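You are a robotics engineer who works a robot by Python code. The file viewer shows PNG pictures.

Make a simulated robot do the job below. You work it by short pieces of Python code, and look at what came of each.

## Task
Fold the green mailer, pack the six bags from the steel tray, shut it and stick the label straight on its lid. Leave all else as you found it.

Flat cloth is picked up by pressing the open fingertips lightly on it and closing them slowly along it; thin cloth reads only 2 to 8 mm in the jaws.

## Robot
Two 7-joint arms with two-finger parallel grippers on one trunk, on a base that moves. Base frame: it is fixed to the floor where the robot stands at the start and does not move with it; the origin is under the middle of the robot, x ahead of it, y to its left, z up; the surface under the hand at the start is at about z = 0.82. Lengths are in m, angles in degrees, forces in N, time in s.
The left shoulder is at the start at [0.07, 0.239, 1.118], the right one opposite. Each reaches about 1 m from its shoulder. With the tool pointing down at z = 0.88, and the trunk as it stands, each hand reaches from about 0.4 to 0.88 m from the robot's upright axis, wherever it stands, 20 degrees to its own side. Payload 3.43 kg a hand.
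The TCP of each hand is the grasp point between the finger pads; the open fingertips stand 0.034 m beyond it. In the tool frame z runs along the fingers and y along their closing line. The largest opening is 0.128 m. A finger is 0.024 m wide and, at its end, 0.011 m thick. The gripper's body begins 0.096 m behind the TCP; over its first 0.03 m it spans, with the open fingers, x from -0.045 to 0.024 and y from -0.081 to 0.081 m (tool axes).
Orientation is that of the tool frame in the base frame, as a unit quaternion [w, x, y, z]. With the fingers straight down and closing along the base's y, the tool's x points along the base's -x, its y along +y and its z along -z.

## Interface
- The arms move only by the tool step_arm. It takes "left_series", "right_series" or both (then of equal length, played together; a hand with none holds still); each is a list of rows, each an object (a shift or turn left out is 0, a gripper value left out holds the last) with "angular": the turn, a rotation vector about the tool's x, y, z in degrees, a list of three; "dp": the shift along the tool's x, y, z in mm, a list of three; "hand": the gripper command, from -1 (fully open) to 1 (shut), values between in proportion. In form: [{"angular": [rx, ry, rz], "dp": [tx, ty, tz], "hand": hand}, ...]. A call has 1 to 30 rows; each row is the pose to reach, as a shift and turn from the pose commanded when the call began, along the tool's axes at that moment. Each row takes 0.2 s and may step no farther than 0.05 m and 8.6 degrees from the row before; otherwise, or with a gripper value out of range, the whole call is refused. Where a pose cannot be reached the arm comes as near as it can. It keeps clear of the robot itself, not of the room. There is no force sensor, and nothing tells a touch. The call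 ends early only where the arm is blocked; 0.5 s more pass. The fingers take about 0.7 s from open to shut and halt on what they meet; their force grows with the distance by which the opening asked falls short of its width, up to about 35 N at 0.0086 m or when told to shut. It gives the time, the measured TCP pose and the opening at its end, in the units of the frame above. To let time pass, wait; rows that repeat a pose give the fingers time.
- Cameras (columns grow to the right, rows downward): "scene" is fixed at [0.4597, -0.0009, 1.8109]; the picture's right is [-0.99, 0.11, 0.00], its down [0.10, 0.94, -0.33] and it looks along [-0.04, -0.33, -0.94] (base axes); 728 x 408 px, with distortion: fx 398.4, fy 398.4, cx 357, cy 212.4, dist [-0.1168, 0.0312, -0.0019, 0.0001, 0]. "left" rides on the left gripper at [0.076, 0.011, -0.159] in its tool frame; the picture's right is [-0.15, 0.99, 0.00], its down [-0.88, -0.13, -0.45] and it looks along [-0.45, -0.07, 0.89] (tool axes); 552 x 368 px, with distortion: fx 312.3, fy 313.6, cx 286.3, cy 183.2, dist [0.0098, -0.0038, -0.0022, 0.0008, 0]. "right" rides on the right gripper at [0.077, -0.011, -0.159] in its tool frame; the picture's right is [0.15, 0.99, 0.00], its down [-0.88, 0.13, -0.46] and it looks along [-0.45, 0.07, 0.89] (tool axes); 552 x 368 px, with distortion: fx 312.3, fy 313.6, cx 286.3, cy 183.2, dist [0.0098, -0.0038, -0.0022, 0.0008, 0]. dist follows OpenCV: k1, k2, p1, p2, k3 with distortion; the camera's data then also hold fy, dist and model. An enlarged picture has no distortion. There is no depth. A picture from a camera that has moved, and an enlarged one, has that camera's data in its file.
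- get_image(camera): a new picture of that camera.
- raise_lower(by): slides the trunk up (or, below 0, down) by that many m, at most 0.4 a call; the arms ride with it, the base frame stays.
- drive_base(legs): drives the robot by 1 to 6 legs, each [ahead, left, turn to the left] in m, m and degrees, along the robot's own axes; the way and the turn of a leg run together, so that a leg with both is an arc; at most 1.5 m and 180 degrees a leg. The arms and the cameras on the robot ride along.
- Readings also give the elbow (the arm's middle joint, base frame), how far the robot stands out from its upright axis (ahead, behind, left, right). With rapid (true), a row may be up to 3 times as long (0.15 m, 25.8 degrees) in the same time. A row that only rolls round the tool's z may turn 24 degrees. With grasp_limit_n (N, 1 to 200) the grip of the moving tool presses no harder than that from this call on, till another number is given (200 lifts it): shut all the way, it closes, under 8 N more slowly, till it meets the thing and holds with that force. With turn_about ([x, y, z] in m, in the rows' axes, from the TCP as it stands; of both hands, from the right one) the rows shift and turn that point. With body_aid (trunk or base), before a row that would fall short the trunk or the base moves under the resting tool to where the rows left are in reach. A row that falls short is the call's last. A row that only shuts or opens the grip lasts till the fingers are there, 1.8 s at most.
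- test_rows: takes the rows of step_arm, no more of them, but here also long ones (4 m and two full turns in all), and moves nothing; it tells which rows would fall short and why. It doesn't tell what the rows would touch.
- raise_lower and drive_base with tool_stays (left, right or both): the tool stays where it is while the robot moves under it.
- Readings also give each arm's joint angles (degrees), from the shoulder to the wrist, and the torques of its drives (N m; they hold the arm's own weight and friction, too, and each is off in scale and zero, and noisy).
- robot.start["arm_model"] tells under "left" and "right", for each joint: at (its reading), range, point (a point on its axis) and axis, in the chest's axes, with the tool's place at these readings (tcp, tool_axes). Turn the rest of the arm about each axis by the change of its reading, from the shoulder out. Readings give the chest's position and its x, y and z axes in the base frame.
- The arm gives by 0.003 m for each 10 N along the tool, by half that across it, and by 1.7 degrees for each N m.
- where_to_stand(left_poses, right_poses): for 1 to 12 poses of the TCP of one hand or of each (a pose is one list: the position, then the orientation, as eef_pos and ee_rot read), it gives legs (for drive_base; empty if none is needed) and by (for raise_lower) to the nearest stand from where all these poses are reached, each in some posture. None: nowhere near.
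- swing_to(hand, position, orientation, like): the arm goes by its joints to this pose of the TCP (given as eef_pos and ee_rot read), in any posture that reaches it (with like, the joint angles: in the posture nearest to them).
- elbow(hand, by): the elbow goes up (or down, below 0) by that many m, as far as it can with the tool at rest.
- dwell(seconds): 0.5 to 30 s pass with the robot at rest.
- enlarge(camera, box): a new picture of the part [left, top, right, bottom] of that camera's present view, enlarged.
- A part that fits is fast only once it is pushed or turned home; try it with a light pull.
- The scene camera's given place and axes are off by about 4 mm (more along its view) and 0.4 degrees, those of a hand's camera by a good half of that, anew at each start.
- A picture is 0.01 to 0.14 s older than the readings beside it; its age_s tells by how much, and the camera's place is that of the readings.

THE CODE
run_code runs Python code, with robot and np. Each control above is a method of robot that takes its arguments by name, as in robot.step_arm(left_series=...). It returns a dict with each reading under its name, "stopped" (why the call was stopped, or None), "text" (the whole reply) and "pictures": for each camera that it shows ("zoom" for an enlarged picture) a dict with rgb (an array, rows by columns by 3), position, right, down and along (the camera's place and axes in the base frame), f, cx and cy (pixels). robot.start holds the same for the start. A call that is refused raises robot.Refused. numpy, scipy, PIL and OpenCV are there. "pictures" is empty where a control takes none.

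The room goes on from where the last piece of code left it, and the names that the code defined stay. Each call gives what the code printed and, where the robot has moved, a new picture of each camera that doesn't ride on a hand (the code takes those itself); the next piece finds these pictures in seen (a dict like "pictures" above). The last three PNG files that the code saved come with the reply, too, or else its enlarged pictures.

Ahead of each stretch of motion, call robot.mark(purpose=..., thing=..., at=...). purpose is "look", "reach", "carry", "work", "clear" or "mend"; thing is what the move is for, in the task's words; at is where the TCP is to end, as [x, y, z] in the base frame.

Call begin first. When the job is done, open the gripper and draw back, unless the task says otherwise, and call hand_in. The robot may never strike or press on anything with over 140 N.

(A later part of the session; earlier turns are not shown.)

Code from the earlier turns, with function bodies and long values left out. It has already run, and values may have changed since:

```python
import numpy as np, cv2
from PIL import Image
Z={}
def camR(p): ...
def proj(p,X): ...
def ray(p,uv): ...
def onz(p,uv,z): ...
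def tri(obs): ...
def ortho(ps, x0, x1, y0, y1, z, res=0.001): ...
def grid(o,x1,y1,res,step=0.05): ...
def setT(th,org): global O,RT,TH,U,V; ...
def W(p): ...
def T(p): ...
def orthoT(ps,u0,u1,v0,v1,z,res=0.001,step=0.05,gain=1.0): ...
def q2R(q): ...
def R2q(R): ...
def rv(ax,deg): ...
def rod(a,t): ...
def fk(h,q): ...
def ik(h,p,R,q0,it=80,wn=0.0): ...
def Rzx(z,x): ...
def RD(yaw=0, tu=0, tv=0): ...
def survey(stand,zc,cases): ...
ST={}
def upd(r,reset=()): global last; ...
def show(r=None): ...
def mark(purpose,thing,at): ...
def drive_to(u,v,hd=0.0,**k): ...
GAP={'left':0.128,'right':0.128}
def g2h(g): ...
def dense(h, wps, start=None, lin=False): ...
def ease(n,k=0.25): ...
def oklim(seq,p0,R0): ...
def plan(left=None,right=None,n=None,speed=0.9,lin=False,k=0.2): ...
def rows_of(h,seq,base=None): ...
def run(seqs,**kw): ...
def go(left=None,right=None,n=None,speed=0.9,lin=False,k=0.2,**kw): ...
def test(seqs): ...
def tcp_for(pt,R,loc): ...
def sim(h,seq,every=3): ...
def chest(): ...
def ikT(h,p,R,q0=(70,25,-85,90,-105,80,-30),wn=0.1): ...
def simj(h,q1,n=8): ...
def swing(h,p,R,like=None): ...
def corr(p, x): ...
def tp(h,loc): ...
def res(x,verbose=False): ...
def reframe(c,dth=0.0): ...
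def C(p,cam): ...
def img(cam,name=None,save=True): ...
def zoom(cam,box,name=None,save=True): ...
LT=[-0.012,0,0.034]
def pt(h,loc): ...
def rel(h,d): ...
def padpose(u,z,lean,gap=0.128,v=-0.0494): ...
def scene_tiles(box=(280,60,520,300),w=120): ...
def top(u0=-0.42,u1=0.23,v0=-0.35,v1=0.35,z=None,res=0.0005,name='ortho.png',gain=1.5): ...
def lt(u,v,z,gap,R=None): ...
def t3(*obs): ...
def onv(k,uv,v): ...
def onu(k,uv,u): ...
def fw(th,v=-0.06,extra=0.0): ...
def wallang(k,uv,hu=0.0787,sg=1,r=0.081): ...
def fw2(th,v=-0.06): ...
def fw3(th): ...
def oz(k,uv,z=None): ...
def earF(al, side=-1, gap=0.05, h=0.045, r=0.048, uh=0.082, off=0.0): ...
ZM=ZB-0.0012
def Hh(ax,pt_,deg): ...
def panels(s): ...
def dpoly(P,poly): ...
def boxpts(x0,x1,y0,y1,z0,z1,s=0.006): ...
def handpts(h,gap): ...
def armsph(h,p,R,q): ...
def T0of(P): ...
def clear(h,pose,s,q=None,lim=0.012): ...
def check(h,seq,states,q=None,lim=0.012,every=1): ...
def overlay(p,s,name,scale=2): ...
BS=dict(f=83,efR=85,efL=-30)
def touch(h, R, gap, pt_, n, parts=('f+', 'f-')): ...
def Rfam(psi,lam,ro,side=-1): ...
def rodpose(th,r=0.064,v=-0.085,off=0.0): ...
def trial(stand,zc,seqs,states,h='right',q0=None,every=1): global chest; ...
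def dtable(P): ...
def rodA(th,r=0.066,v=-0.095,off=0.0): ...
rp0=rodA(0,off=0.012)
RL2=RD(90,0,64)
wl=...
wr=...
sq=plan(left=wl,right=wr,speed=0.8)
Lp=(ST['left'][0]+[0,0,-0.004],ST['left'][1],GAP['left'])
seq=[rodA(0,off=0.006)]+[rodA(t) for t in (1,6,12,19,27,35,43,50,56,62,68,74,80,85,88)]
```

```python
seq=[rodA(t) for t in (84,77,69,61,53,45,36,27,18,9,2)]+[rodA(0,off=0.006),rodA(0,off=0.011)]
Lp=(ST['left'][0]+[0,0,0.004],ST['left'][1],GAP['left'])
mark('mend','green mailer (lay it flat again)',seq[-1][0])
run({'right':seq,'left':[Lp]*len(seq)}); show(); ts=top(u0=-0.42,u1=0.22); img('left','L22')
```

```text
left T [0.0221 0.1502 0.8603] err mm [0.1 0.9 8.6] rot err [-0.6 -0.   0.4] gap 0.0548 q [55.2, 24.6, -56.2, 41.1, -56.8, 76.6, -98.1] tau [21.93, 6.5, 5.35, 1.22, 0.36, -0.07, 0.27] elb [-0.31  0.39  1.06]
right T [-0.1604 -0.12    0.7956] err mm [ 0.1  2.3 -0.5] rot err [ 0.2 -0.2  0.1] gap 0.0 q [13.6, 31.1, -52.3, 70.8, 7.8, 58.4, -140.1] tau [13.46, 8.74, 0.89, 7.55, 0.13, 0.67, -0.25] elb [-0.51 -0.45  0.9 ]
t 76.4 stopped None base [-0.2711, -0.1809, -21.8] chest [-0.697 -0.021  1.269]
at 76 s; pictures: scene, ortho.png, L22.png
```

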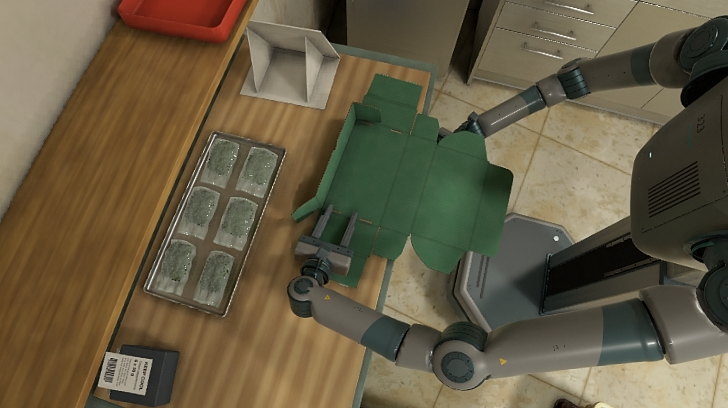

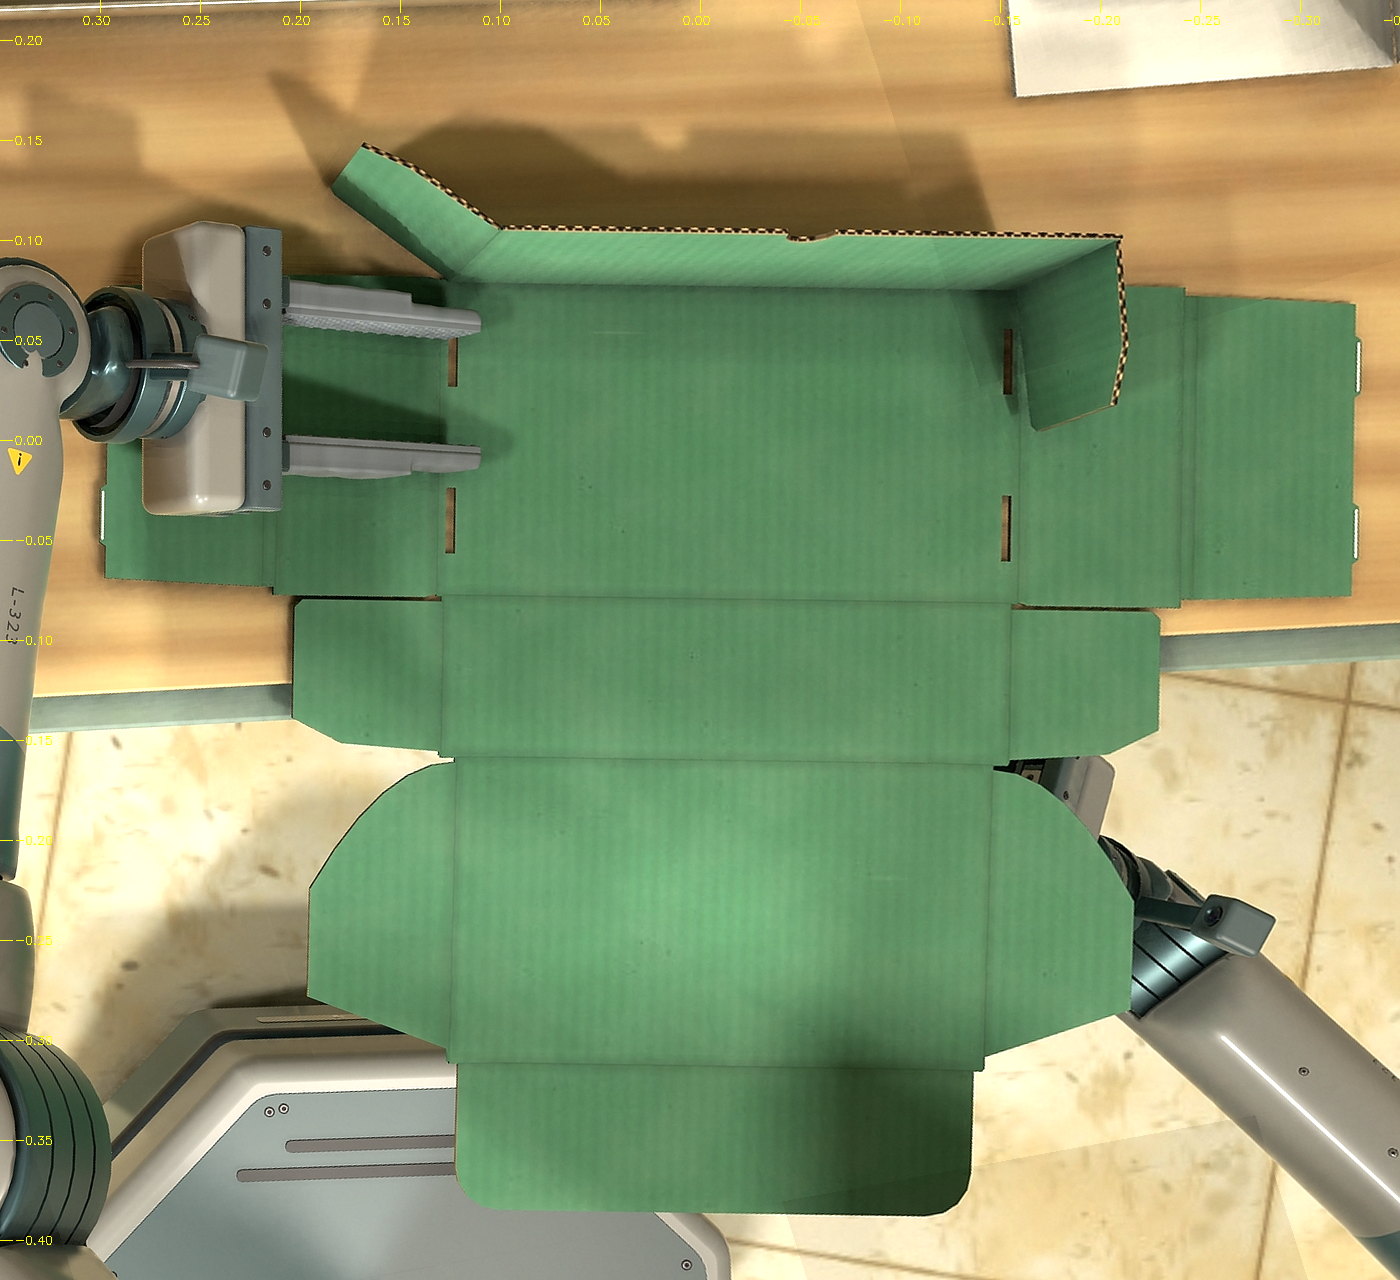

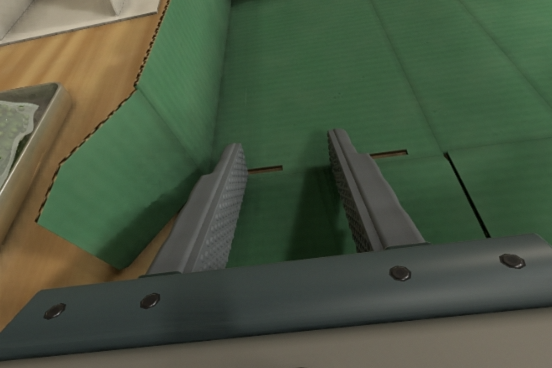

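```python
reframe([-0.0003,-0.0146],-0.82)
RL3=RD(90,0,36)
wl=[lt(0.02,0.139,0.85,0.055,RL2),lt(0.006,0.09,0.862,0.075,RD(90,0,48)),lt(0.0,0.032,0.85,0.075,RL3),lt(0.0,0.029,0.822,0.075,RL3)]
sq=plan(left=wl,right=[rodA(0,r=0.069,off=0.008)],speed=0.7); check('left',sq['left'],BS,every=3,lim=0.008)
mark('mend','green mailer (hold its base down)',wl[-1][0])
run(sq); show()
seq=[rodA(t,r=0.069-0.007*t/72) for t in (1,5,10,16,22,28,33)]
mark('work','back wall of the green mailer',rodA(72)[0])
run({'right':seq}); show(); img('right','R23'); img('left','L23')
```

```text
l 0 [0.02  0.164 0.871] [ 56  25 -57  42 -57  77 -97] 
l 3 [0.007 0.115 0.893] [ 60  28 -66  62 -69  67 -75] 
l 6 [-0.     0.041  0.877] [ 66  22 -76  67 -83  63 -57] 
l 7 [-0.     0.039  0.857] [ 65  21 -77  65 -83  62 -59] f+/base:0 f+/table:-11 f-/base:0 f-/table:-11 body/f:7
left T [0.0012 0.0417 0.8699] err mm [ 1.2  2.4 13.3] rot err [-0.7  0.1 -0. ] gap 0.0746 q [64.7, 21.9, -75.2, 66.9, -82.7, 63.1, -58.6] tau [19.8, 5.01, 5.21, -0.64, -0.4, -0.4, 0.39] elb [-0.28  0.37  1.1 ]
right T [-0.1642 -0.121   0.7975] err mm [-0.8  1.3 -1.6] rot err [ 0.1  0.  -0.2] gap 0.0 q [12.1, 32.3, -51.2, 72.1, 8.3, 58.2, -140.5] tau [13.34, 9.01, 0.57, 6.8, 0.11, 0.81, -0.22] elb [-0.51 -0.45  0.91]
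t 78.8 stopped None base [-0.2711, -0.1809, -21.8] chest [-0.698 -0.017  1.27 ]
left T [0.0032 0.0399 0.8703] err mm [ 3.2  0.6 13.7] rot err [-1.   0.3  0.4] gap 0.0746 q [64.8, 21.8, -75.0, 66.7, -82.4, 63.1, -58.4] tau [16.43, 6.18, 3.71, -0.21, -0.72, 0.99, 0.05] elb [-0.27  0.37  1.1 ]
right T [-0.159  -0.1241  0.8522] err mm [-1.1  0.6 -1.3] rot err [-0.4  0.2  0.1] gap 0.0 q [14.9, 45.4, -54.5, 95.3, 8.6, 31.6, -135.2] tau [17.38, 12.7, 5.34, 10.04, 0.66, 2.01, -0.26] elb [-0.5  -0.53  0.96]
t 80.7 stopped None base [-0.2711, -0.181, -21.8] chest [-0.696 -0.019  1.27 ]
at 81 s; pictures: scene, R23.png, L23.png
```

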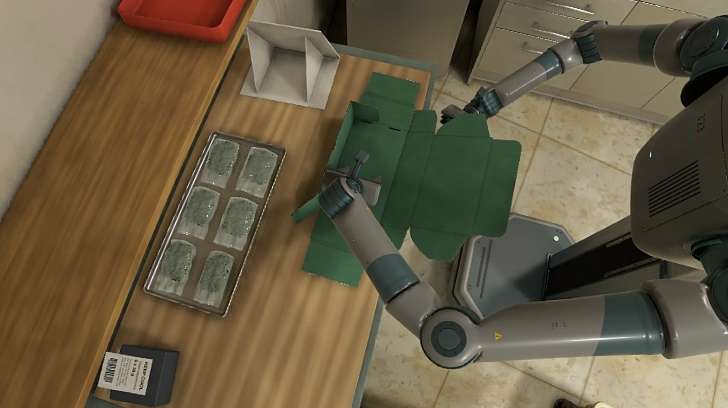

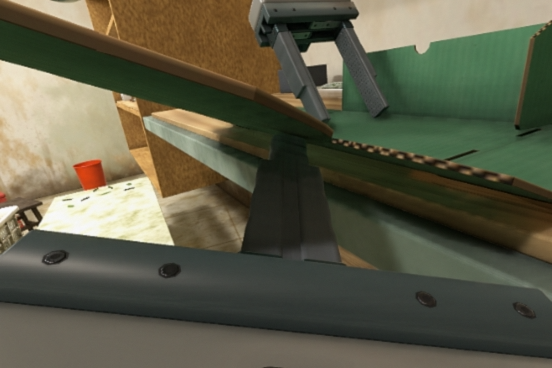

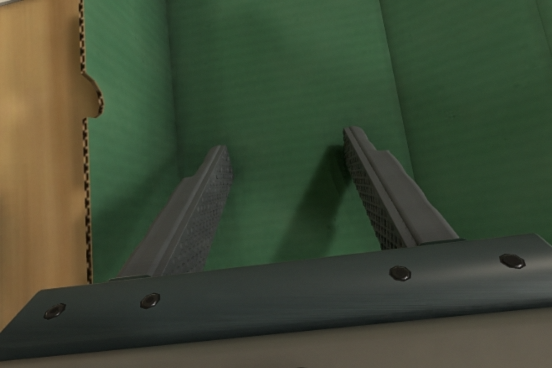

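```python
seq=[rodA(t,r=0.069-0.007*t/72) for t in (38,45,52,58,64,70,74,76)]
run({'right':seq}); show(); img('right','R24'); img('left','L24'); overlay(C(seen['scene'],'scene'),dict(BS,b=76),'ov.png') if False else None
s_=zoom('scene',[280,50,500,300],'s24',save=False); overlay(s_,dict(BS,b=76),'ov.png')
```

```text
left T [0.0045 0.0419 0.8704] err mm [ 4.5  2.6 13.8] rot err [-0.7 -0.1  0.5] gap 0.0748 q [64.8, 22.0, -75.1, 67.2, -82.8, 62.8, -58.2] tau [16.98, 3.58, 3.26, 1.09, -0.06, 1.35, 0.08] elb [-0.27  0.38  1.1 ]
right T [-0.1255 -0.123   0.8975] err mm [-2.2  1.1 -2.1] rot err [ 0.   0.3 -0.2] gap 0.0 q [44.6, 56.8, -80.7, 110.3, 4.6, 3.1, -117.6] tau [21.74, 10.16, 8.04, 7.01, -0.12, 1.01, -0.26] elb [-0.41 -0.58  1.09]
t 82.7 stopped None base [-0.2711, -0.181, -21.8] chest [-0.696 -0.019  1.27 ]
at 83 s; pictures: scene, R24.png, L24.png, ov.png
```

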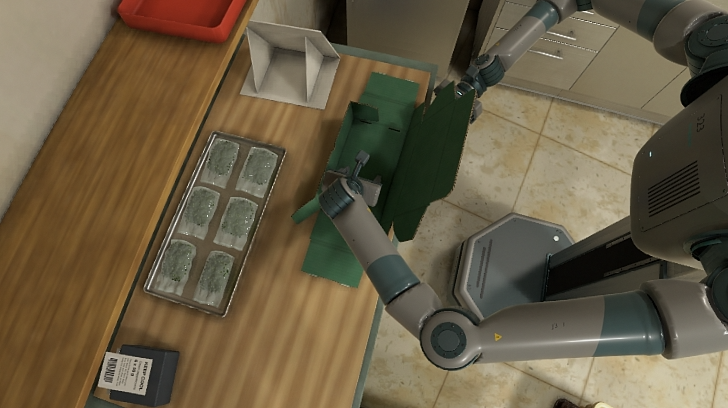

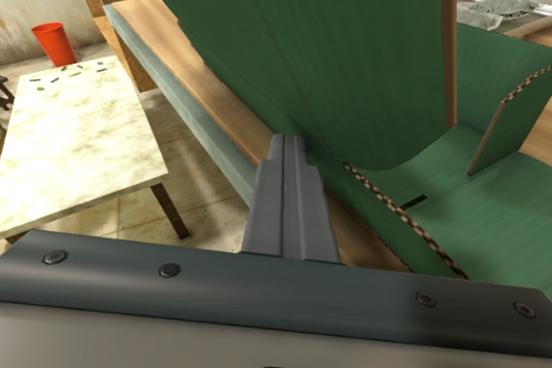

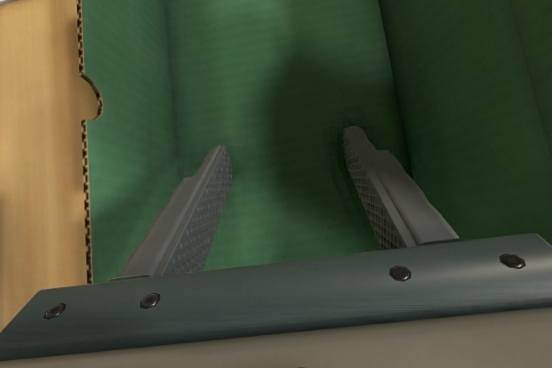

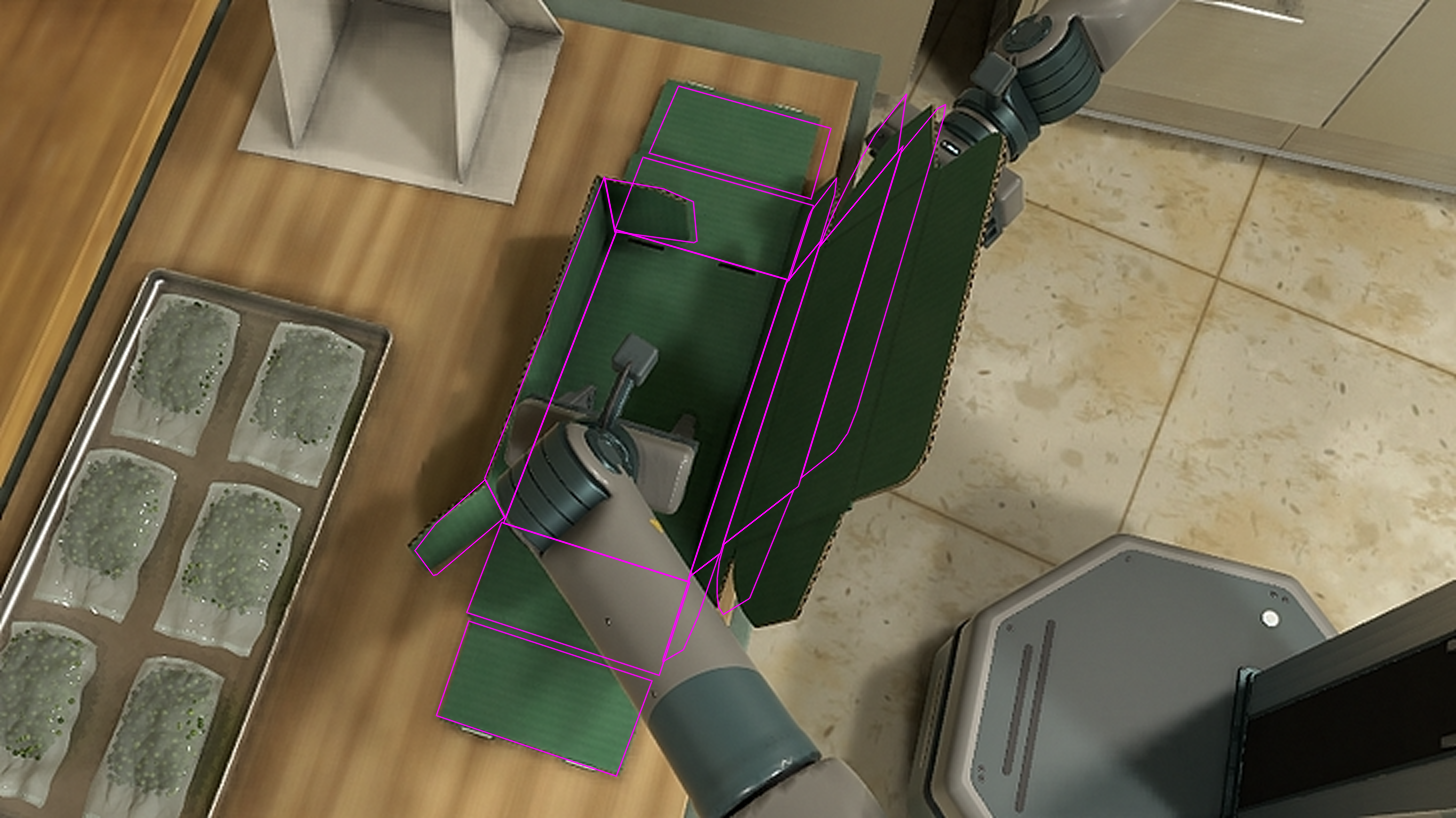

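```python
seq=[rodA(t,r=0.0615) for t in (82,88,91,86,76,66,56,47,41)]
run({'right':seq}); show()
RL4=RD(90,0,66)
wl=[lt(0.003,0.035,0.848,0.075,RL3),lt(0.008,0.085,0.86,0.065,RD(90,0,50)),lt(0.024,0.112,0.85,0.058,RL4),lt(0.025,0.111,0.820,0.058,RL4)]
sq=plan(left=wl,speed=0.8); Bm=Hh([0,0,1],[0,0,0],1.0); Bm[0,3]=0.004; check('left',sq['left'],dict(BS,b=40,B=Bm),every=2,lim=0.006)
mark('work','green mailer (hold its base down)',wl[-1][0])
run(sq); show(); ts=top(u0=-0.25,u1=0.2); img('left','L25')
```

```text
left T [0.0035 0.042  0.8688] err mm [ 3.5  2.7 12.2] rot err [-0.6  0.   0.3] gap 0.0749 q [64.7, 21.9, -75.2, 67.0, -82.8, 62.8, -58.4] tau [19.16, 3.76, 4.79, 0.73, 0.06, 0.61, 0.13] elb [-0.28  0.37  1.1 ]
right T [-0.1514 -0.1233  0.8604] err mm [-0.3  1.6 -0.5] rot err [-0.1 -0.  -0.2] gap 0.0 q [17.1, 47.2, -55.6, 97.8, 7.7, 26.9, -132.6] tau [13.73, 12.28, 3.69, 7.0, 0.1, 0.77, -0.27] elb [-0.5  -0.54  0.98]
t 85.0 stopped None base [-0.2711, -0.181, -21.8] chest [-0.696 -0.017  1.27 ]
l 0 [0.003 0.044 0.881] [ 66  22 -75  67 -83  64 -58] 
l 2 [0.007 0.097 0.891] [ 61  27 -67  63 -71  66 -73] 
l 4 [0.02  0.133 0.883] [ 57  25 -59  49 -60  72 -90] 
l 6 [0.025 0.137 0.845] [  56   19  -57   31  -56   79 -103] f+/base:0 f+/oL:1 f+/table:-13 f-/base:0 f-/oL:1 f-/table:-13
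left T [0.0249 0.1368 0.8581] err mm [-0.1 -0.4 13.3] rot err [-1.6 -0.  -0. ] gap 0.0577 q [56.0, 19.7, -55.2, 33.9, -55.7, 78.9, -102.0] tau [14.55, 7.77, 1.23, -1.16, -1.82, -0.92, 0.05] elb [-0.3   0.36  1.06]
right T [-0.1514 -0.1237  0.8606] err mm [-0.3  1.2 -0.3] rot err [-0.1 -0.  -0.2] gap 0.0 q [17.1, 47.1, -55.7, 97.6, 7.7, 26.9, -132.5] tau [14.52, 12.21, 3.2, 6.95, 0.14, 0.64, -0.22] elb [-0.49 -0.54  0.98]
t 87.5 stopped None base [-0.2711, -0.1809, -21.8] chest [-0.698 -0.018  1.27 ]
at 87 s; pictures: scene, ortho.png, L25.png
```

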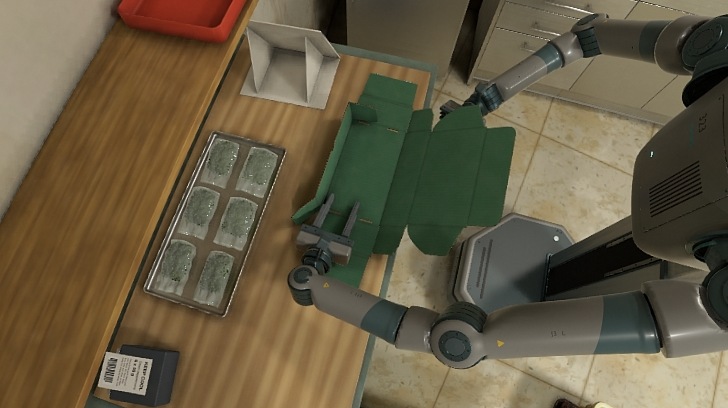

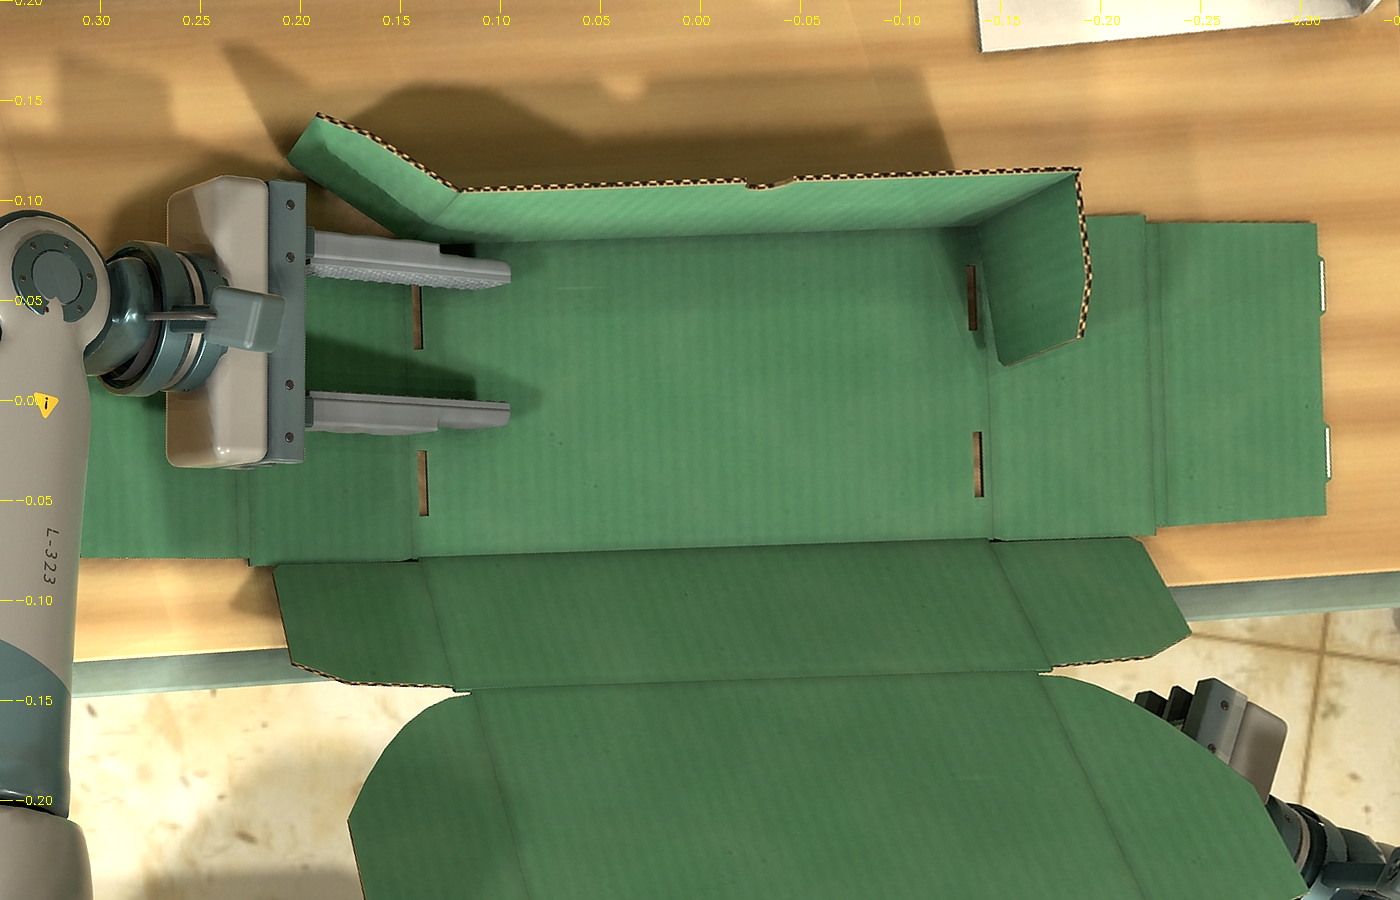

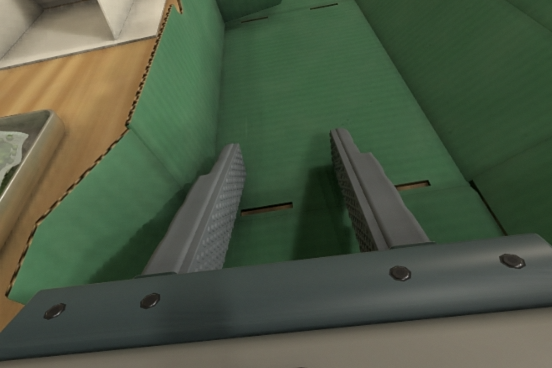

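```python
reframe([0.0049,0.0012],1.95)
def rodB(th): return rodA(th,r=np.interp(th,[40,90,150],[0.066,0.061,0.060]),v=-0.09)
seq=[rodB(t) for t in (44,50,57,64,71,78,85,92,99,106,113,120,126,130)]
test({'right':seq+[rodB(t) for t in (136,142,148,154)]})
mark('work','back wall of the green mailer',rodB(150)[0])
run({'right':seq}); show(); img('left','L26'); img('right','R26')
s_=zoom('scene',[250,50,470,300],'s26',save=False); overlay(s_,dict(BS,b=125),'ov.png')
```

```text
18 rows: every row is in reach
left T [0.0245 0.1351 0.858 ] err mm [-0.2 -0.1 13.2] rot err [-1.7 -0.1 -0.1] gap 0.058 q [55.8, 20.0, -55.1, 34.5, -55.6, 78.7, -101.9] tau [15.3, 8.59, 0.67, -1.46, -1.88, -0.88, -0.1] elb [-0.29  0.37  1.05]
right T [-0.0565 -0.114   0.9118] err mm [ 1.3 -0.4  1.2] rot err [ 0.4 -0.1 -0.1] gap 0.0 q [98.4, 38.4, -137.2, 99.7, 4.5, 7.0, -97.4] tau [26.77, -1.4, 4.1, -1.09, -0.14, -0.55, -0.23] elb [-0.28 -0.47  1.3 ]
t 91.1 stopped None base [-0.2711, -0.181, -21.8] chest [-0.702  0.005  1.27 ]
at 91 s; pictures: scene, L26.png, R26.png, ov.png
```

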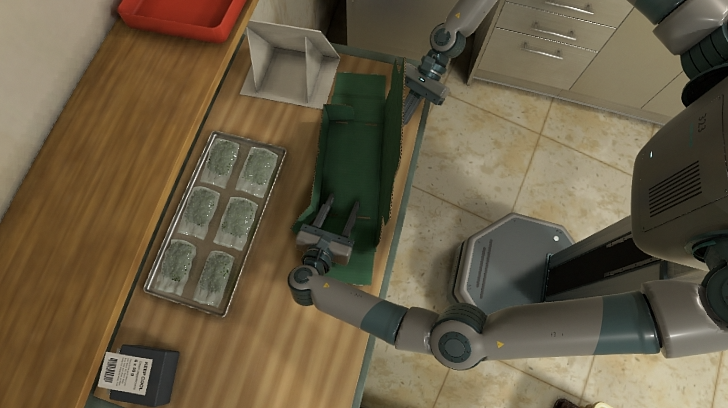

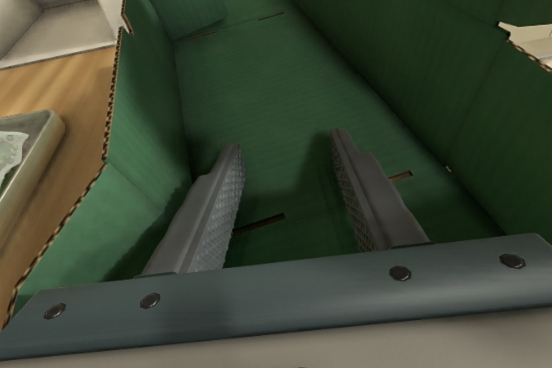

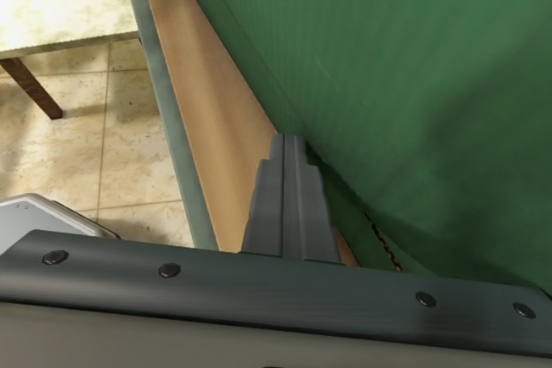

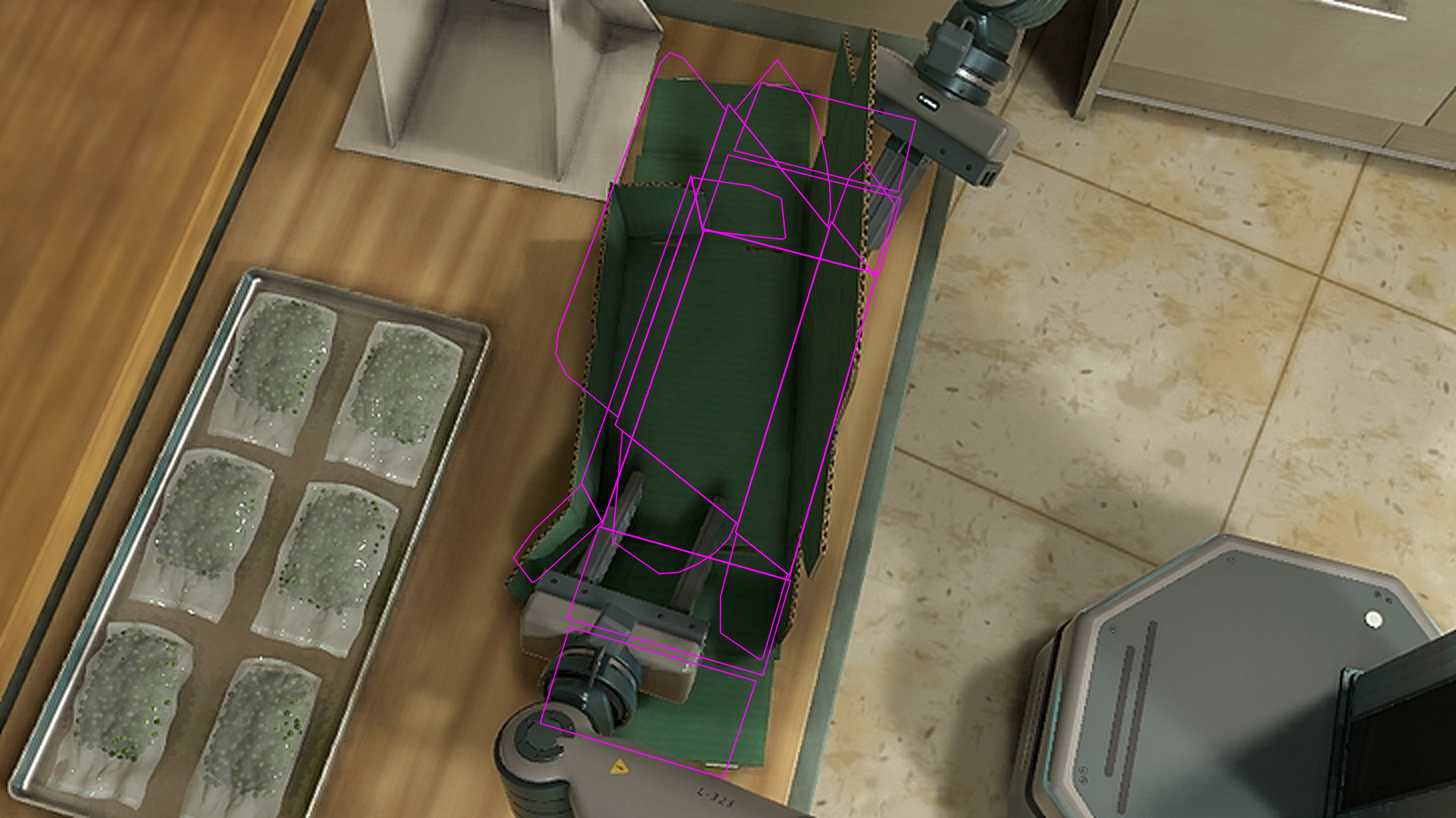

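```python
zoom('scene',[220,15,370,125],'s26c'); a=C(Z['c'],'scene')
Image.fromarray(np.vstack([Z['c']['rgb'],Z['s26c']['rgb']])).save('cmp.png')
ts=top(u0=-0.2,u1=0.25)
```

```text
at 91 s; pictures: s26c.png, cmp.png, ortho.png
```

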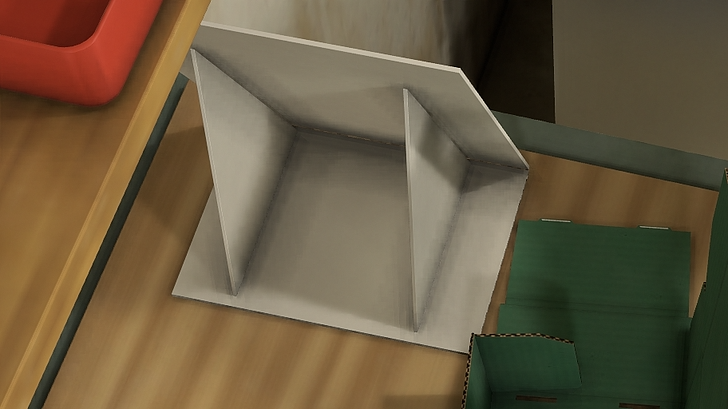

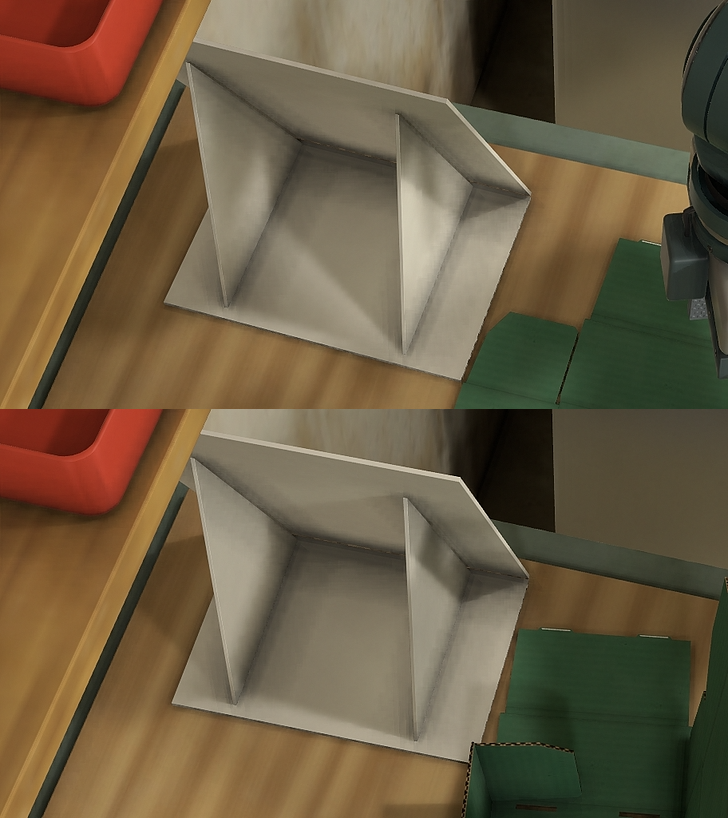

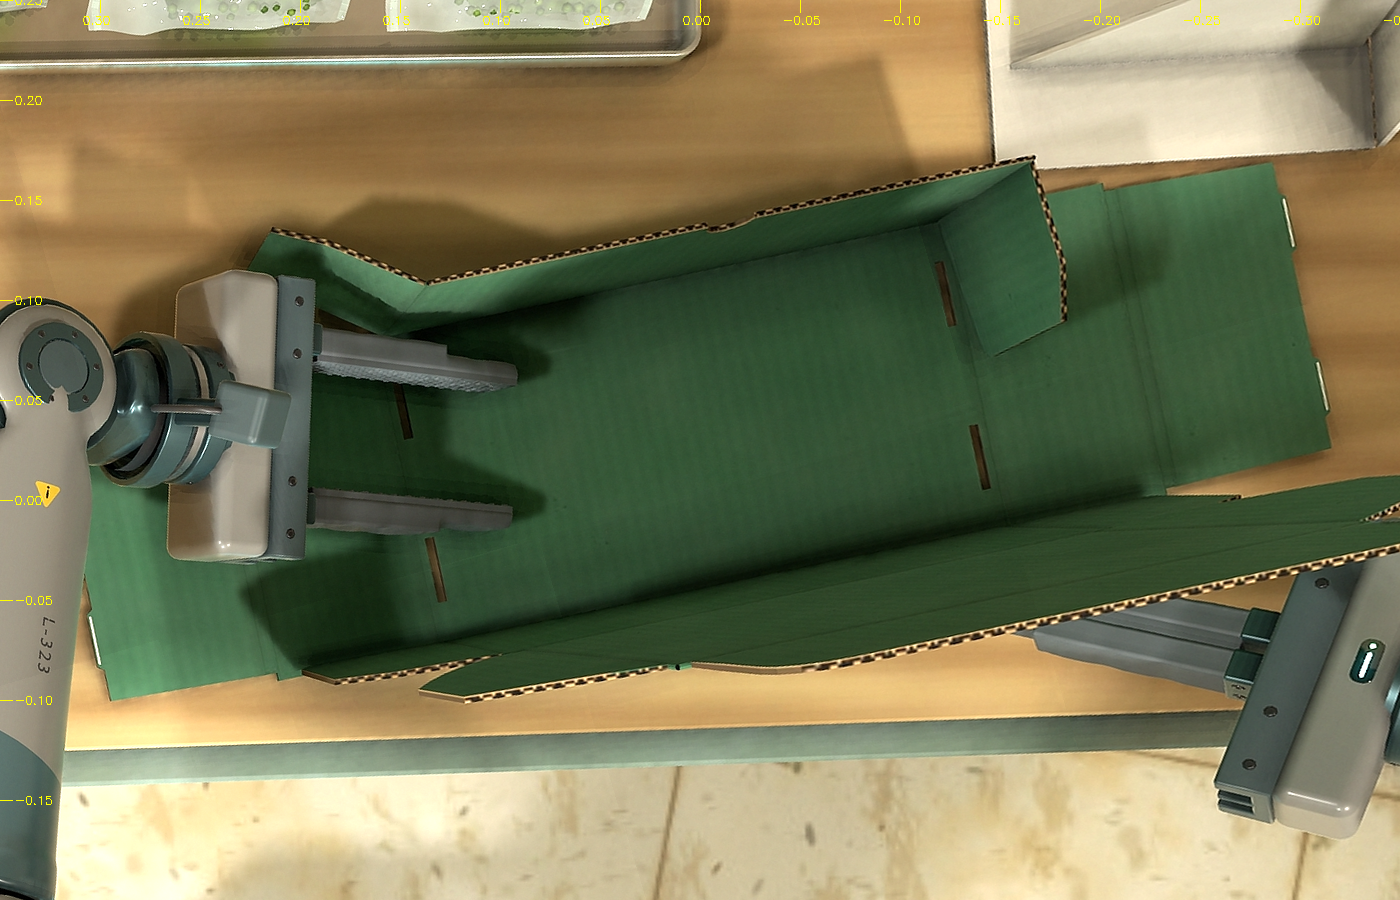

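```python
reframe([0.034,0.0045],11.75)
show(); tipR=pt('right',[0,0,0.034]); print('tip',tipR, 'L',pt('left',LT)); R=ST['right'][1]; print(-R[:,2])
def rodC(th,v=0.07,r=0.061,psi=None,lam=None,off=0.0,B=np.eye(4)):
    t=np.radians(th); n=np.array([-np.sin(t),0,-np.cos(t)]); w=np.array([-np.cos(t),0,np.sin(t)]); K=[70,90,120,150]
    R=Rfam(np.interp(th,K,[-50,-50,-46,-40]) if psi is None else psi,np.interp(th,K,[66,58,46,36]) if lam is None else lam,0)
    p=touch('right',R,0.0,np.array([-0.0787,v,ZM])+w*r+n*(0.0012+off),n)
    return (B[:3,:3]@p+B[:3,3],B[:3,:3]@R,0.0)
wr=[rodC(78,v=-0.075,r=0.05,psi=-42,lam=58),rodC(72,v=-0.01,r=0.057,psi=-48,lam=64),rodC(72,v=0.07)]
sq=plan(right=wr,speed=0.5)
full=sq['right']+[rodC(t) for t in (80,90,100,110,120,130,140,150)]
test({'right':full}); check('right',full,[dict(BS,b=76)]*len(sq['right'])+[dict(BS,b=t) for t in (80,90,100,110,120,130,140,150)],lim=0.012);
```

```text
left T [0.0173 0.1298 0.858 ] err mm [-0.2 -0.  13.2] rot err [-1.7  0.3 -0.1] gap 0.058 q [55.8, 20.0, -55.1, 34.5, -55.6, 78.7, -101.9] tau [15.3, 8.59, 0.67, -1.46, -1.88, -0.88, -0.1] elb [-0.24  0.43  1.05]
right T [-0.1127 -0.0976  0.9118] err mm [ 1.2 -0.7  1.2] rot err [ 0.4 -0.1 -0.1] gap 0.0 q [98.4, 38.4, -137.2, 99.7, 4.5, 7.0, -97.4] tau [26.77, -1.4, 4.1, -1.09, -0.14, -0.55, -0.23] elb [-0.4 -0.4  1.3]
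t 91.1 stopped None base [-0.2711, -0.181, -21.8] chest [-0.721  0.15   1.27 ]
tip [-0.099  -0.0762  0.8892] L [0.0109 0.1037 0.834 ]
[-0.402  -0.625   0.6691]
19 rows: every row is in reach
r 0 [-0.115 -0.097  0.908] [  96   40 -135   99    4    6  -98] f+/b:0 f+/lid:1 f+/dR:5 f-/b:2 f-/lid:8 body/dR:0 cam/tuck:5 arm0/dR:16
r 1 [-0.117 -0.097  0.903] [  91   43 -130  101    3    3 -101] f+/b:0 f+/lid:2 f+/dR:12 f-/b:4 f-/lid:12 body/dR:0
r 2 [-0.12  -0.097  0.899] [  86   46 -123  102    2    0 -103] f+/b:0 f+/lid:5 f-/b:5 body/dR:0
r 3 [-0.123 -0.096  0.898] [  80   48 -117  104    0   -3 -105] f+/b:1 f+/lid:8 f-/b:7 body/dR:2
r 4 [-0.127 -0.08   0.898] [  75   48 -111  106   -2   -7 -105] f+/b:2 f+/lid:11 f-/b:9 body/dR:7
r 5 [-0.131 -0.052  0.898] [  70   47 -106  109   -3  -14 -105] f+/b:5 f-/b:12
r 6 [-0.133 -0.026  0.899] [  66   45 -102  111   -6  -19 -104] f+/b:6
r 7 [-0.134 -0.004  0.899] [  65   43 -101  112   -6  -22 -104] f+/b:6
r 8 [-0.135  0.018  0.9  ] [  64   41 -101  112   -6  -26 -104] f+/b:6
r 9 [-0.135  0.039  0.901] [  63   38 -100  113   -6  -29 -104] f+/b:6
r 10 [-0.135  0.05   0.902] [  63   37 -100  113   -7  -31 -104] f+/b:6
r 11 [-0.126  0.051  0.908] [  68   36 -103  112    0  -32 -105] f+/b:1 f+/lid:9 f-/b:8
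r 12 [-0.113  0.051  0.913] [  74   33 -107  111    8  -32 -106] f+/b:1 f+/lid:8 f-/b:8
r 13 [-0.1    0.052  0.916] [  80   31 -112  108   16  -30 -108] f+/b:1 f+/lid:7 f-/b:8
r 14 [-0.086  0.052  0.917] [  86   28 -117  105   24  -26 -111] f+/b:1 f+/lid:7 f-/b:8 f-/lid:12
r 15 [-0.073  0.053  0.915] [  91   23 -124  101   32  -22 -113] f+/b:1 f+/lid:6 f-/b:7 f-/lid:12
r 16 [-0.061  0.053  0.911] [  96   19 -131   97   40  -16 -115] f+/b:1 f+/lid:5 f-/b:7
r 17 [-0.051  0.054  0.906] [ 101   12 -139   93   48   -8 -117] f+/b:1 f+/lid:7 f-/b:6
r 18 [-0.043  0.055  0.899] [ 103    7 -145   88   93   -3 -157] f+/b:1 f+/lid:8 f-/b:5
at 91 s; pictures: scene
```

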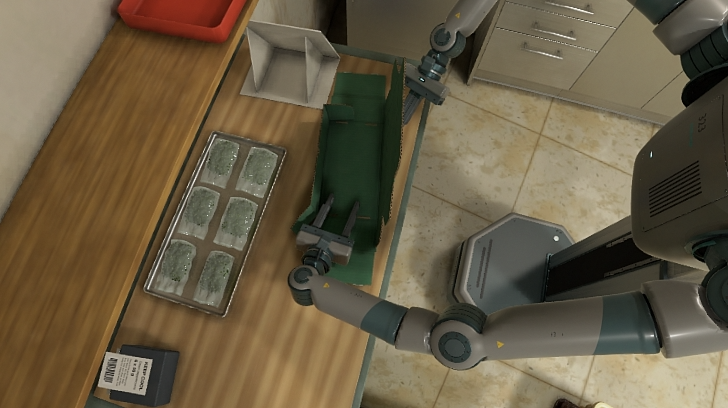

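```python
mark('mend','back wall of the green mailer',wr[-1][0])
run(sq); show()
pL,RLc=ST['left']; piv=np.array([0.011,0.104,0])
def Bmove(t,du=-0.018,dv=0.02,yaw=-10): 
    M=Hh([0,0,1],piv,yaw*t); M[0,3]+=du*t; M[1,3]+=dv*t; return M
def app(M,ps): return (M[:3,:3]@ps[0]+M[:3,3],M[:3,:3]@ps[1],ps[2])
tt=ease(8,0.3)
sq={'left':[app(Bmove(t),(pL,RLc,GAP['left'])) for t in tt],'right':[rodC(72,B=Bmove(t)) for t in tt]}
mark('mend','green mailer (draw it away from the stand)',sq['left'][-1][0])
run(sq); show(); ts=top(u0=-0.2,u1=0.25)
```

```text
left T [0.0175 0.1299 0.858 ] err mm [-0.   0.  13.2] rot err [-1.9  0.3 -0.1] gap 0.058 q [55.8, 20.0, -55.1, 34.5, -55.6, 78.7, -101.9] tau [15.85, 6.82, 1.47, -1.31, -1.94, -0.87, -0.07] elb [-0.24  0.43  1.05]
right T [-0.1365  0.0508  0.903 ] err mm [-1.7  0.6  1. ] rot err [ 0.   0.1 -0.1] gap 0.0 q [62.1, 37.0, -98.8, 113.8, -5.4, -31.9, -105.5] tau [23.05, 1.71, 6.06, 5.12, -1.17, 0.41, -0.21] elb [-0.43 -0.38  1.1 ]
t 93.9 stopped None base [-0.2711, -0.181, -21.8] chest [-0.721  0.15   1.27 ]
left T [0.0051 0.1494 0.8601] err mm [ 1.2  1.  15.3] rot err [-1.8  0.6  0.9] gap 0.058 q [62.5, 12.6, -60.5, 11.9, -53.7, 94.0, -115.8] tau [16.79, 6.09, 0.3, -1.31, -1.44, -1.51, 0.16] elb [-0.22  0.37  1.09]
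right T [-0.1622  0.0978  0.9034] err mm [-2.2  1.5  1.4] rot err [ 0.1 -0.1  0.2] gap 0.0 q [55.5, 29.6, -95.9, 119.2, -10.1, -53.8, -103.4] tau [21.84, 1.16, 4.67, 6.57, -1.24, 0.13, -0.27] elb [-0.42 -0.33  1.05]
t 96.1 stopped None base [-0.2711, -0.181, -21.8] chest [-0.721  0.152  1.272]
at 96 s; pictures: scene, ortho.png
```

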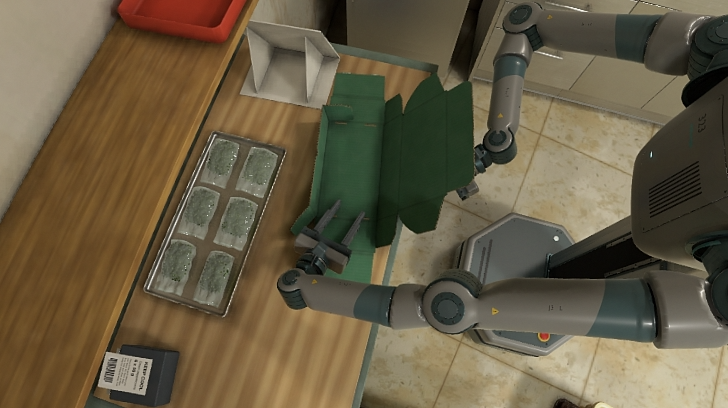

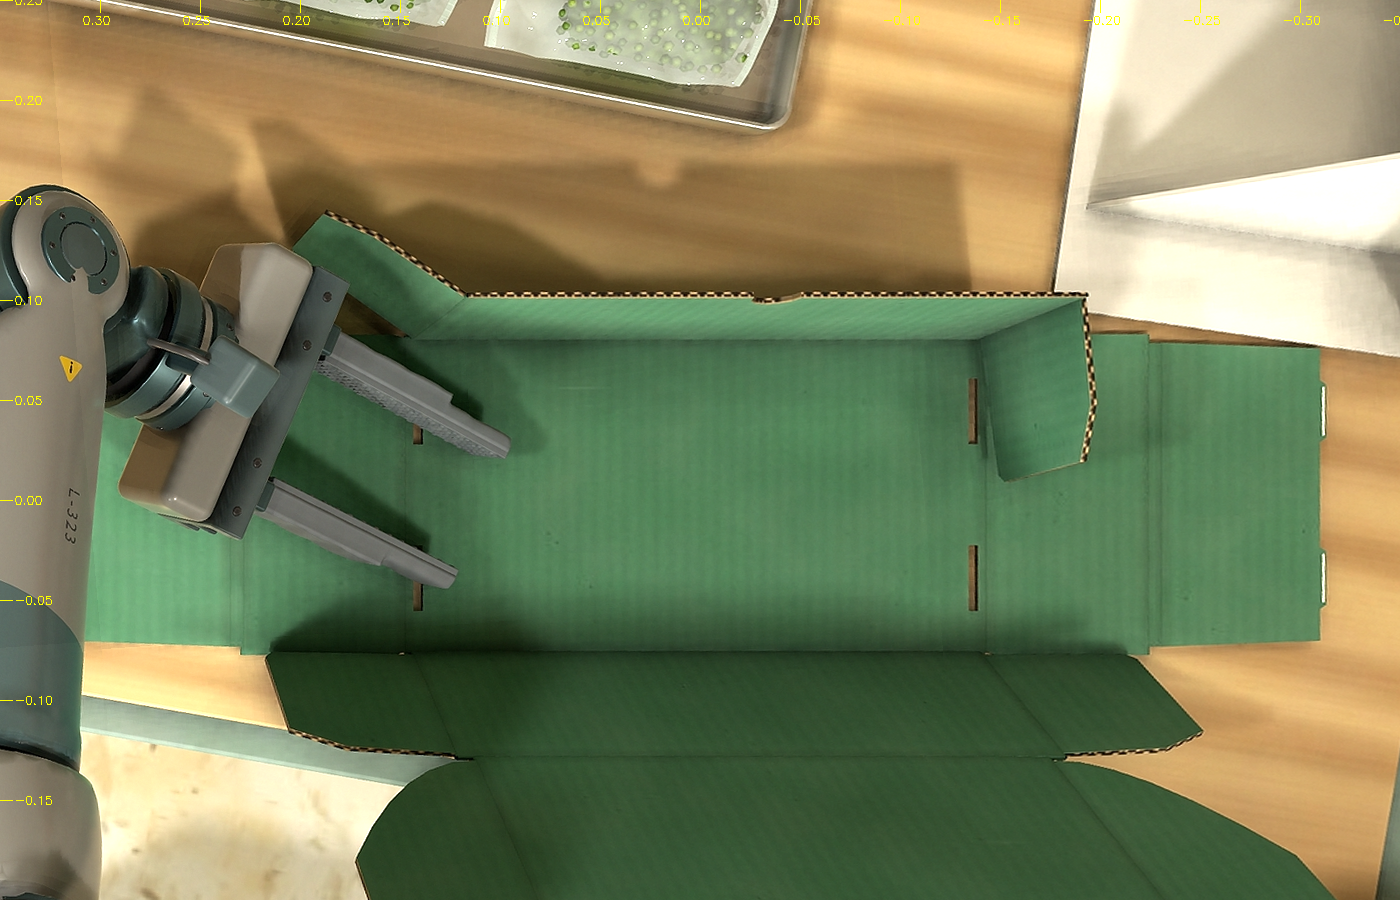

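```python
reframe([0.0025,0.0022],0.0)
p_,R_=ST['left']
wl=[(p_+[0,0,0.024],None,None),lt(0.021,0.109,0.846,0.056,RL4),lt(0.022,0.108,0.820,0.056,RL4)]
sq=plan(left=wl,right=[rodC(58,v=0.108)],speed=0.6)
mark('mend','green mailer (hold its base down)',wl[-1][0]); run(sq); show()
seq=[rodC(t,v=0.108) for t in (62,69,77,85,93,101,109,117,123,127)]
test({'right':seq+[rodC(t,v=0.108) for t in (134,141,148,154)]})
mark('work','back wall of the green mailer',rodC(150,v=0.108)[0])
run({'right':seq}); show(); img('left','L27'); img('right','R27')
s_=zoom('scene',[250,50,470,300],'s27',save=False); overlay(s_,dict(BS,b=122),'ov.png')
```

```text
left T [0.0232 0.1344 0.8591] err mm [ 1.2  0.2 14.3] rot err [-1.3 -0.1  0.8] gap 0.057 q [48.6, 28.7, -54.0, 56.4, -57.3, 57.8, -87.4] tau [15.46, 8.27, 3.27, -0.65, -0.87, -0.04, 0.15] elb [-0.28  0.49  1.03]
right T [-0.1482  0.0901  0.8924] err mm [-0.2  2.1  0.9] rot err [-0.  -0.4 -0.4] gap 0.0 q [58.7, 32.5, -97.8, 113.7, -9.1, -36.6, -104.9] tau [21.74, 2.25, 4.85, 5.41, -0.86, 0.09, -0.19] elb [-0.43 -0.36  1.07]
t 98.3 stopped None base [-0.2711, -0.181, -21.8] chest [-0.724  0.15   1.269]
14 rows: every row is in reach
left T [0.0233 0.1341 0.859 ] err mm [ 1.3 -0.1 14.2] rot err [-1.4 -0.1  0.9] gap 0.057 q [48.5, 28.6, -53.8, 56.4, -57.1, 57.8, -87.5] tau [14.72, 9.98, 2.68, -0.36, -1.14, -0.1, 0.21] elb [-0.28  0.49  1.03]
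right T [-0.0646  0.0922  0.913 ] err mm [-0.5  0.9  1.3] rot err [ 0.1  0.3 -0.2] gap 0.0 q [92.4, 17.2, -123.6, 97.5, 40.9, -22.8, -117.3] tau [29.54, 1.26, 6.64, -0.84, -0.97, 0.17, -0.23] elb [-0.31 -0.28  1.27]
t 100.8 stopped None base [-0.2711, -0.181, -21.8] chest [-0.724  0.15   1.269]
at 101 s; pictures: scene, L27.png, R27.png, ov.png
```

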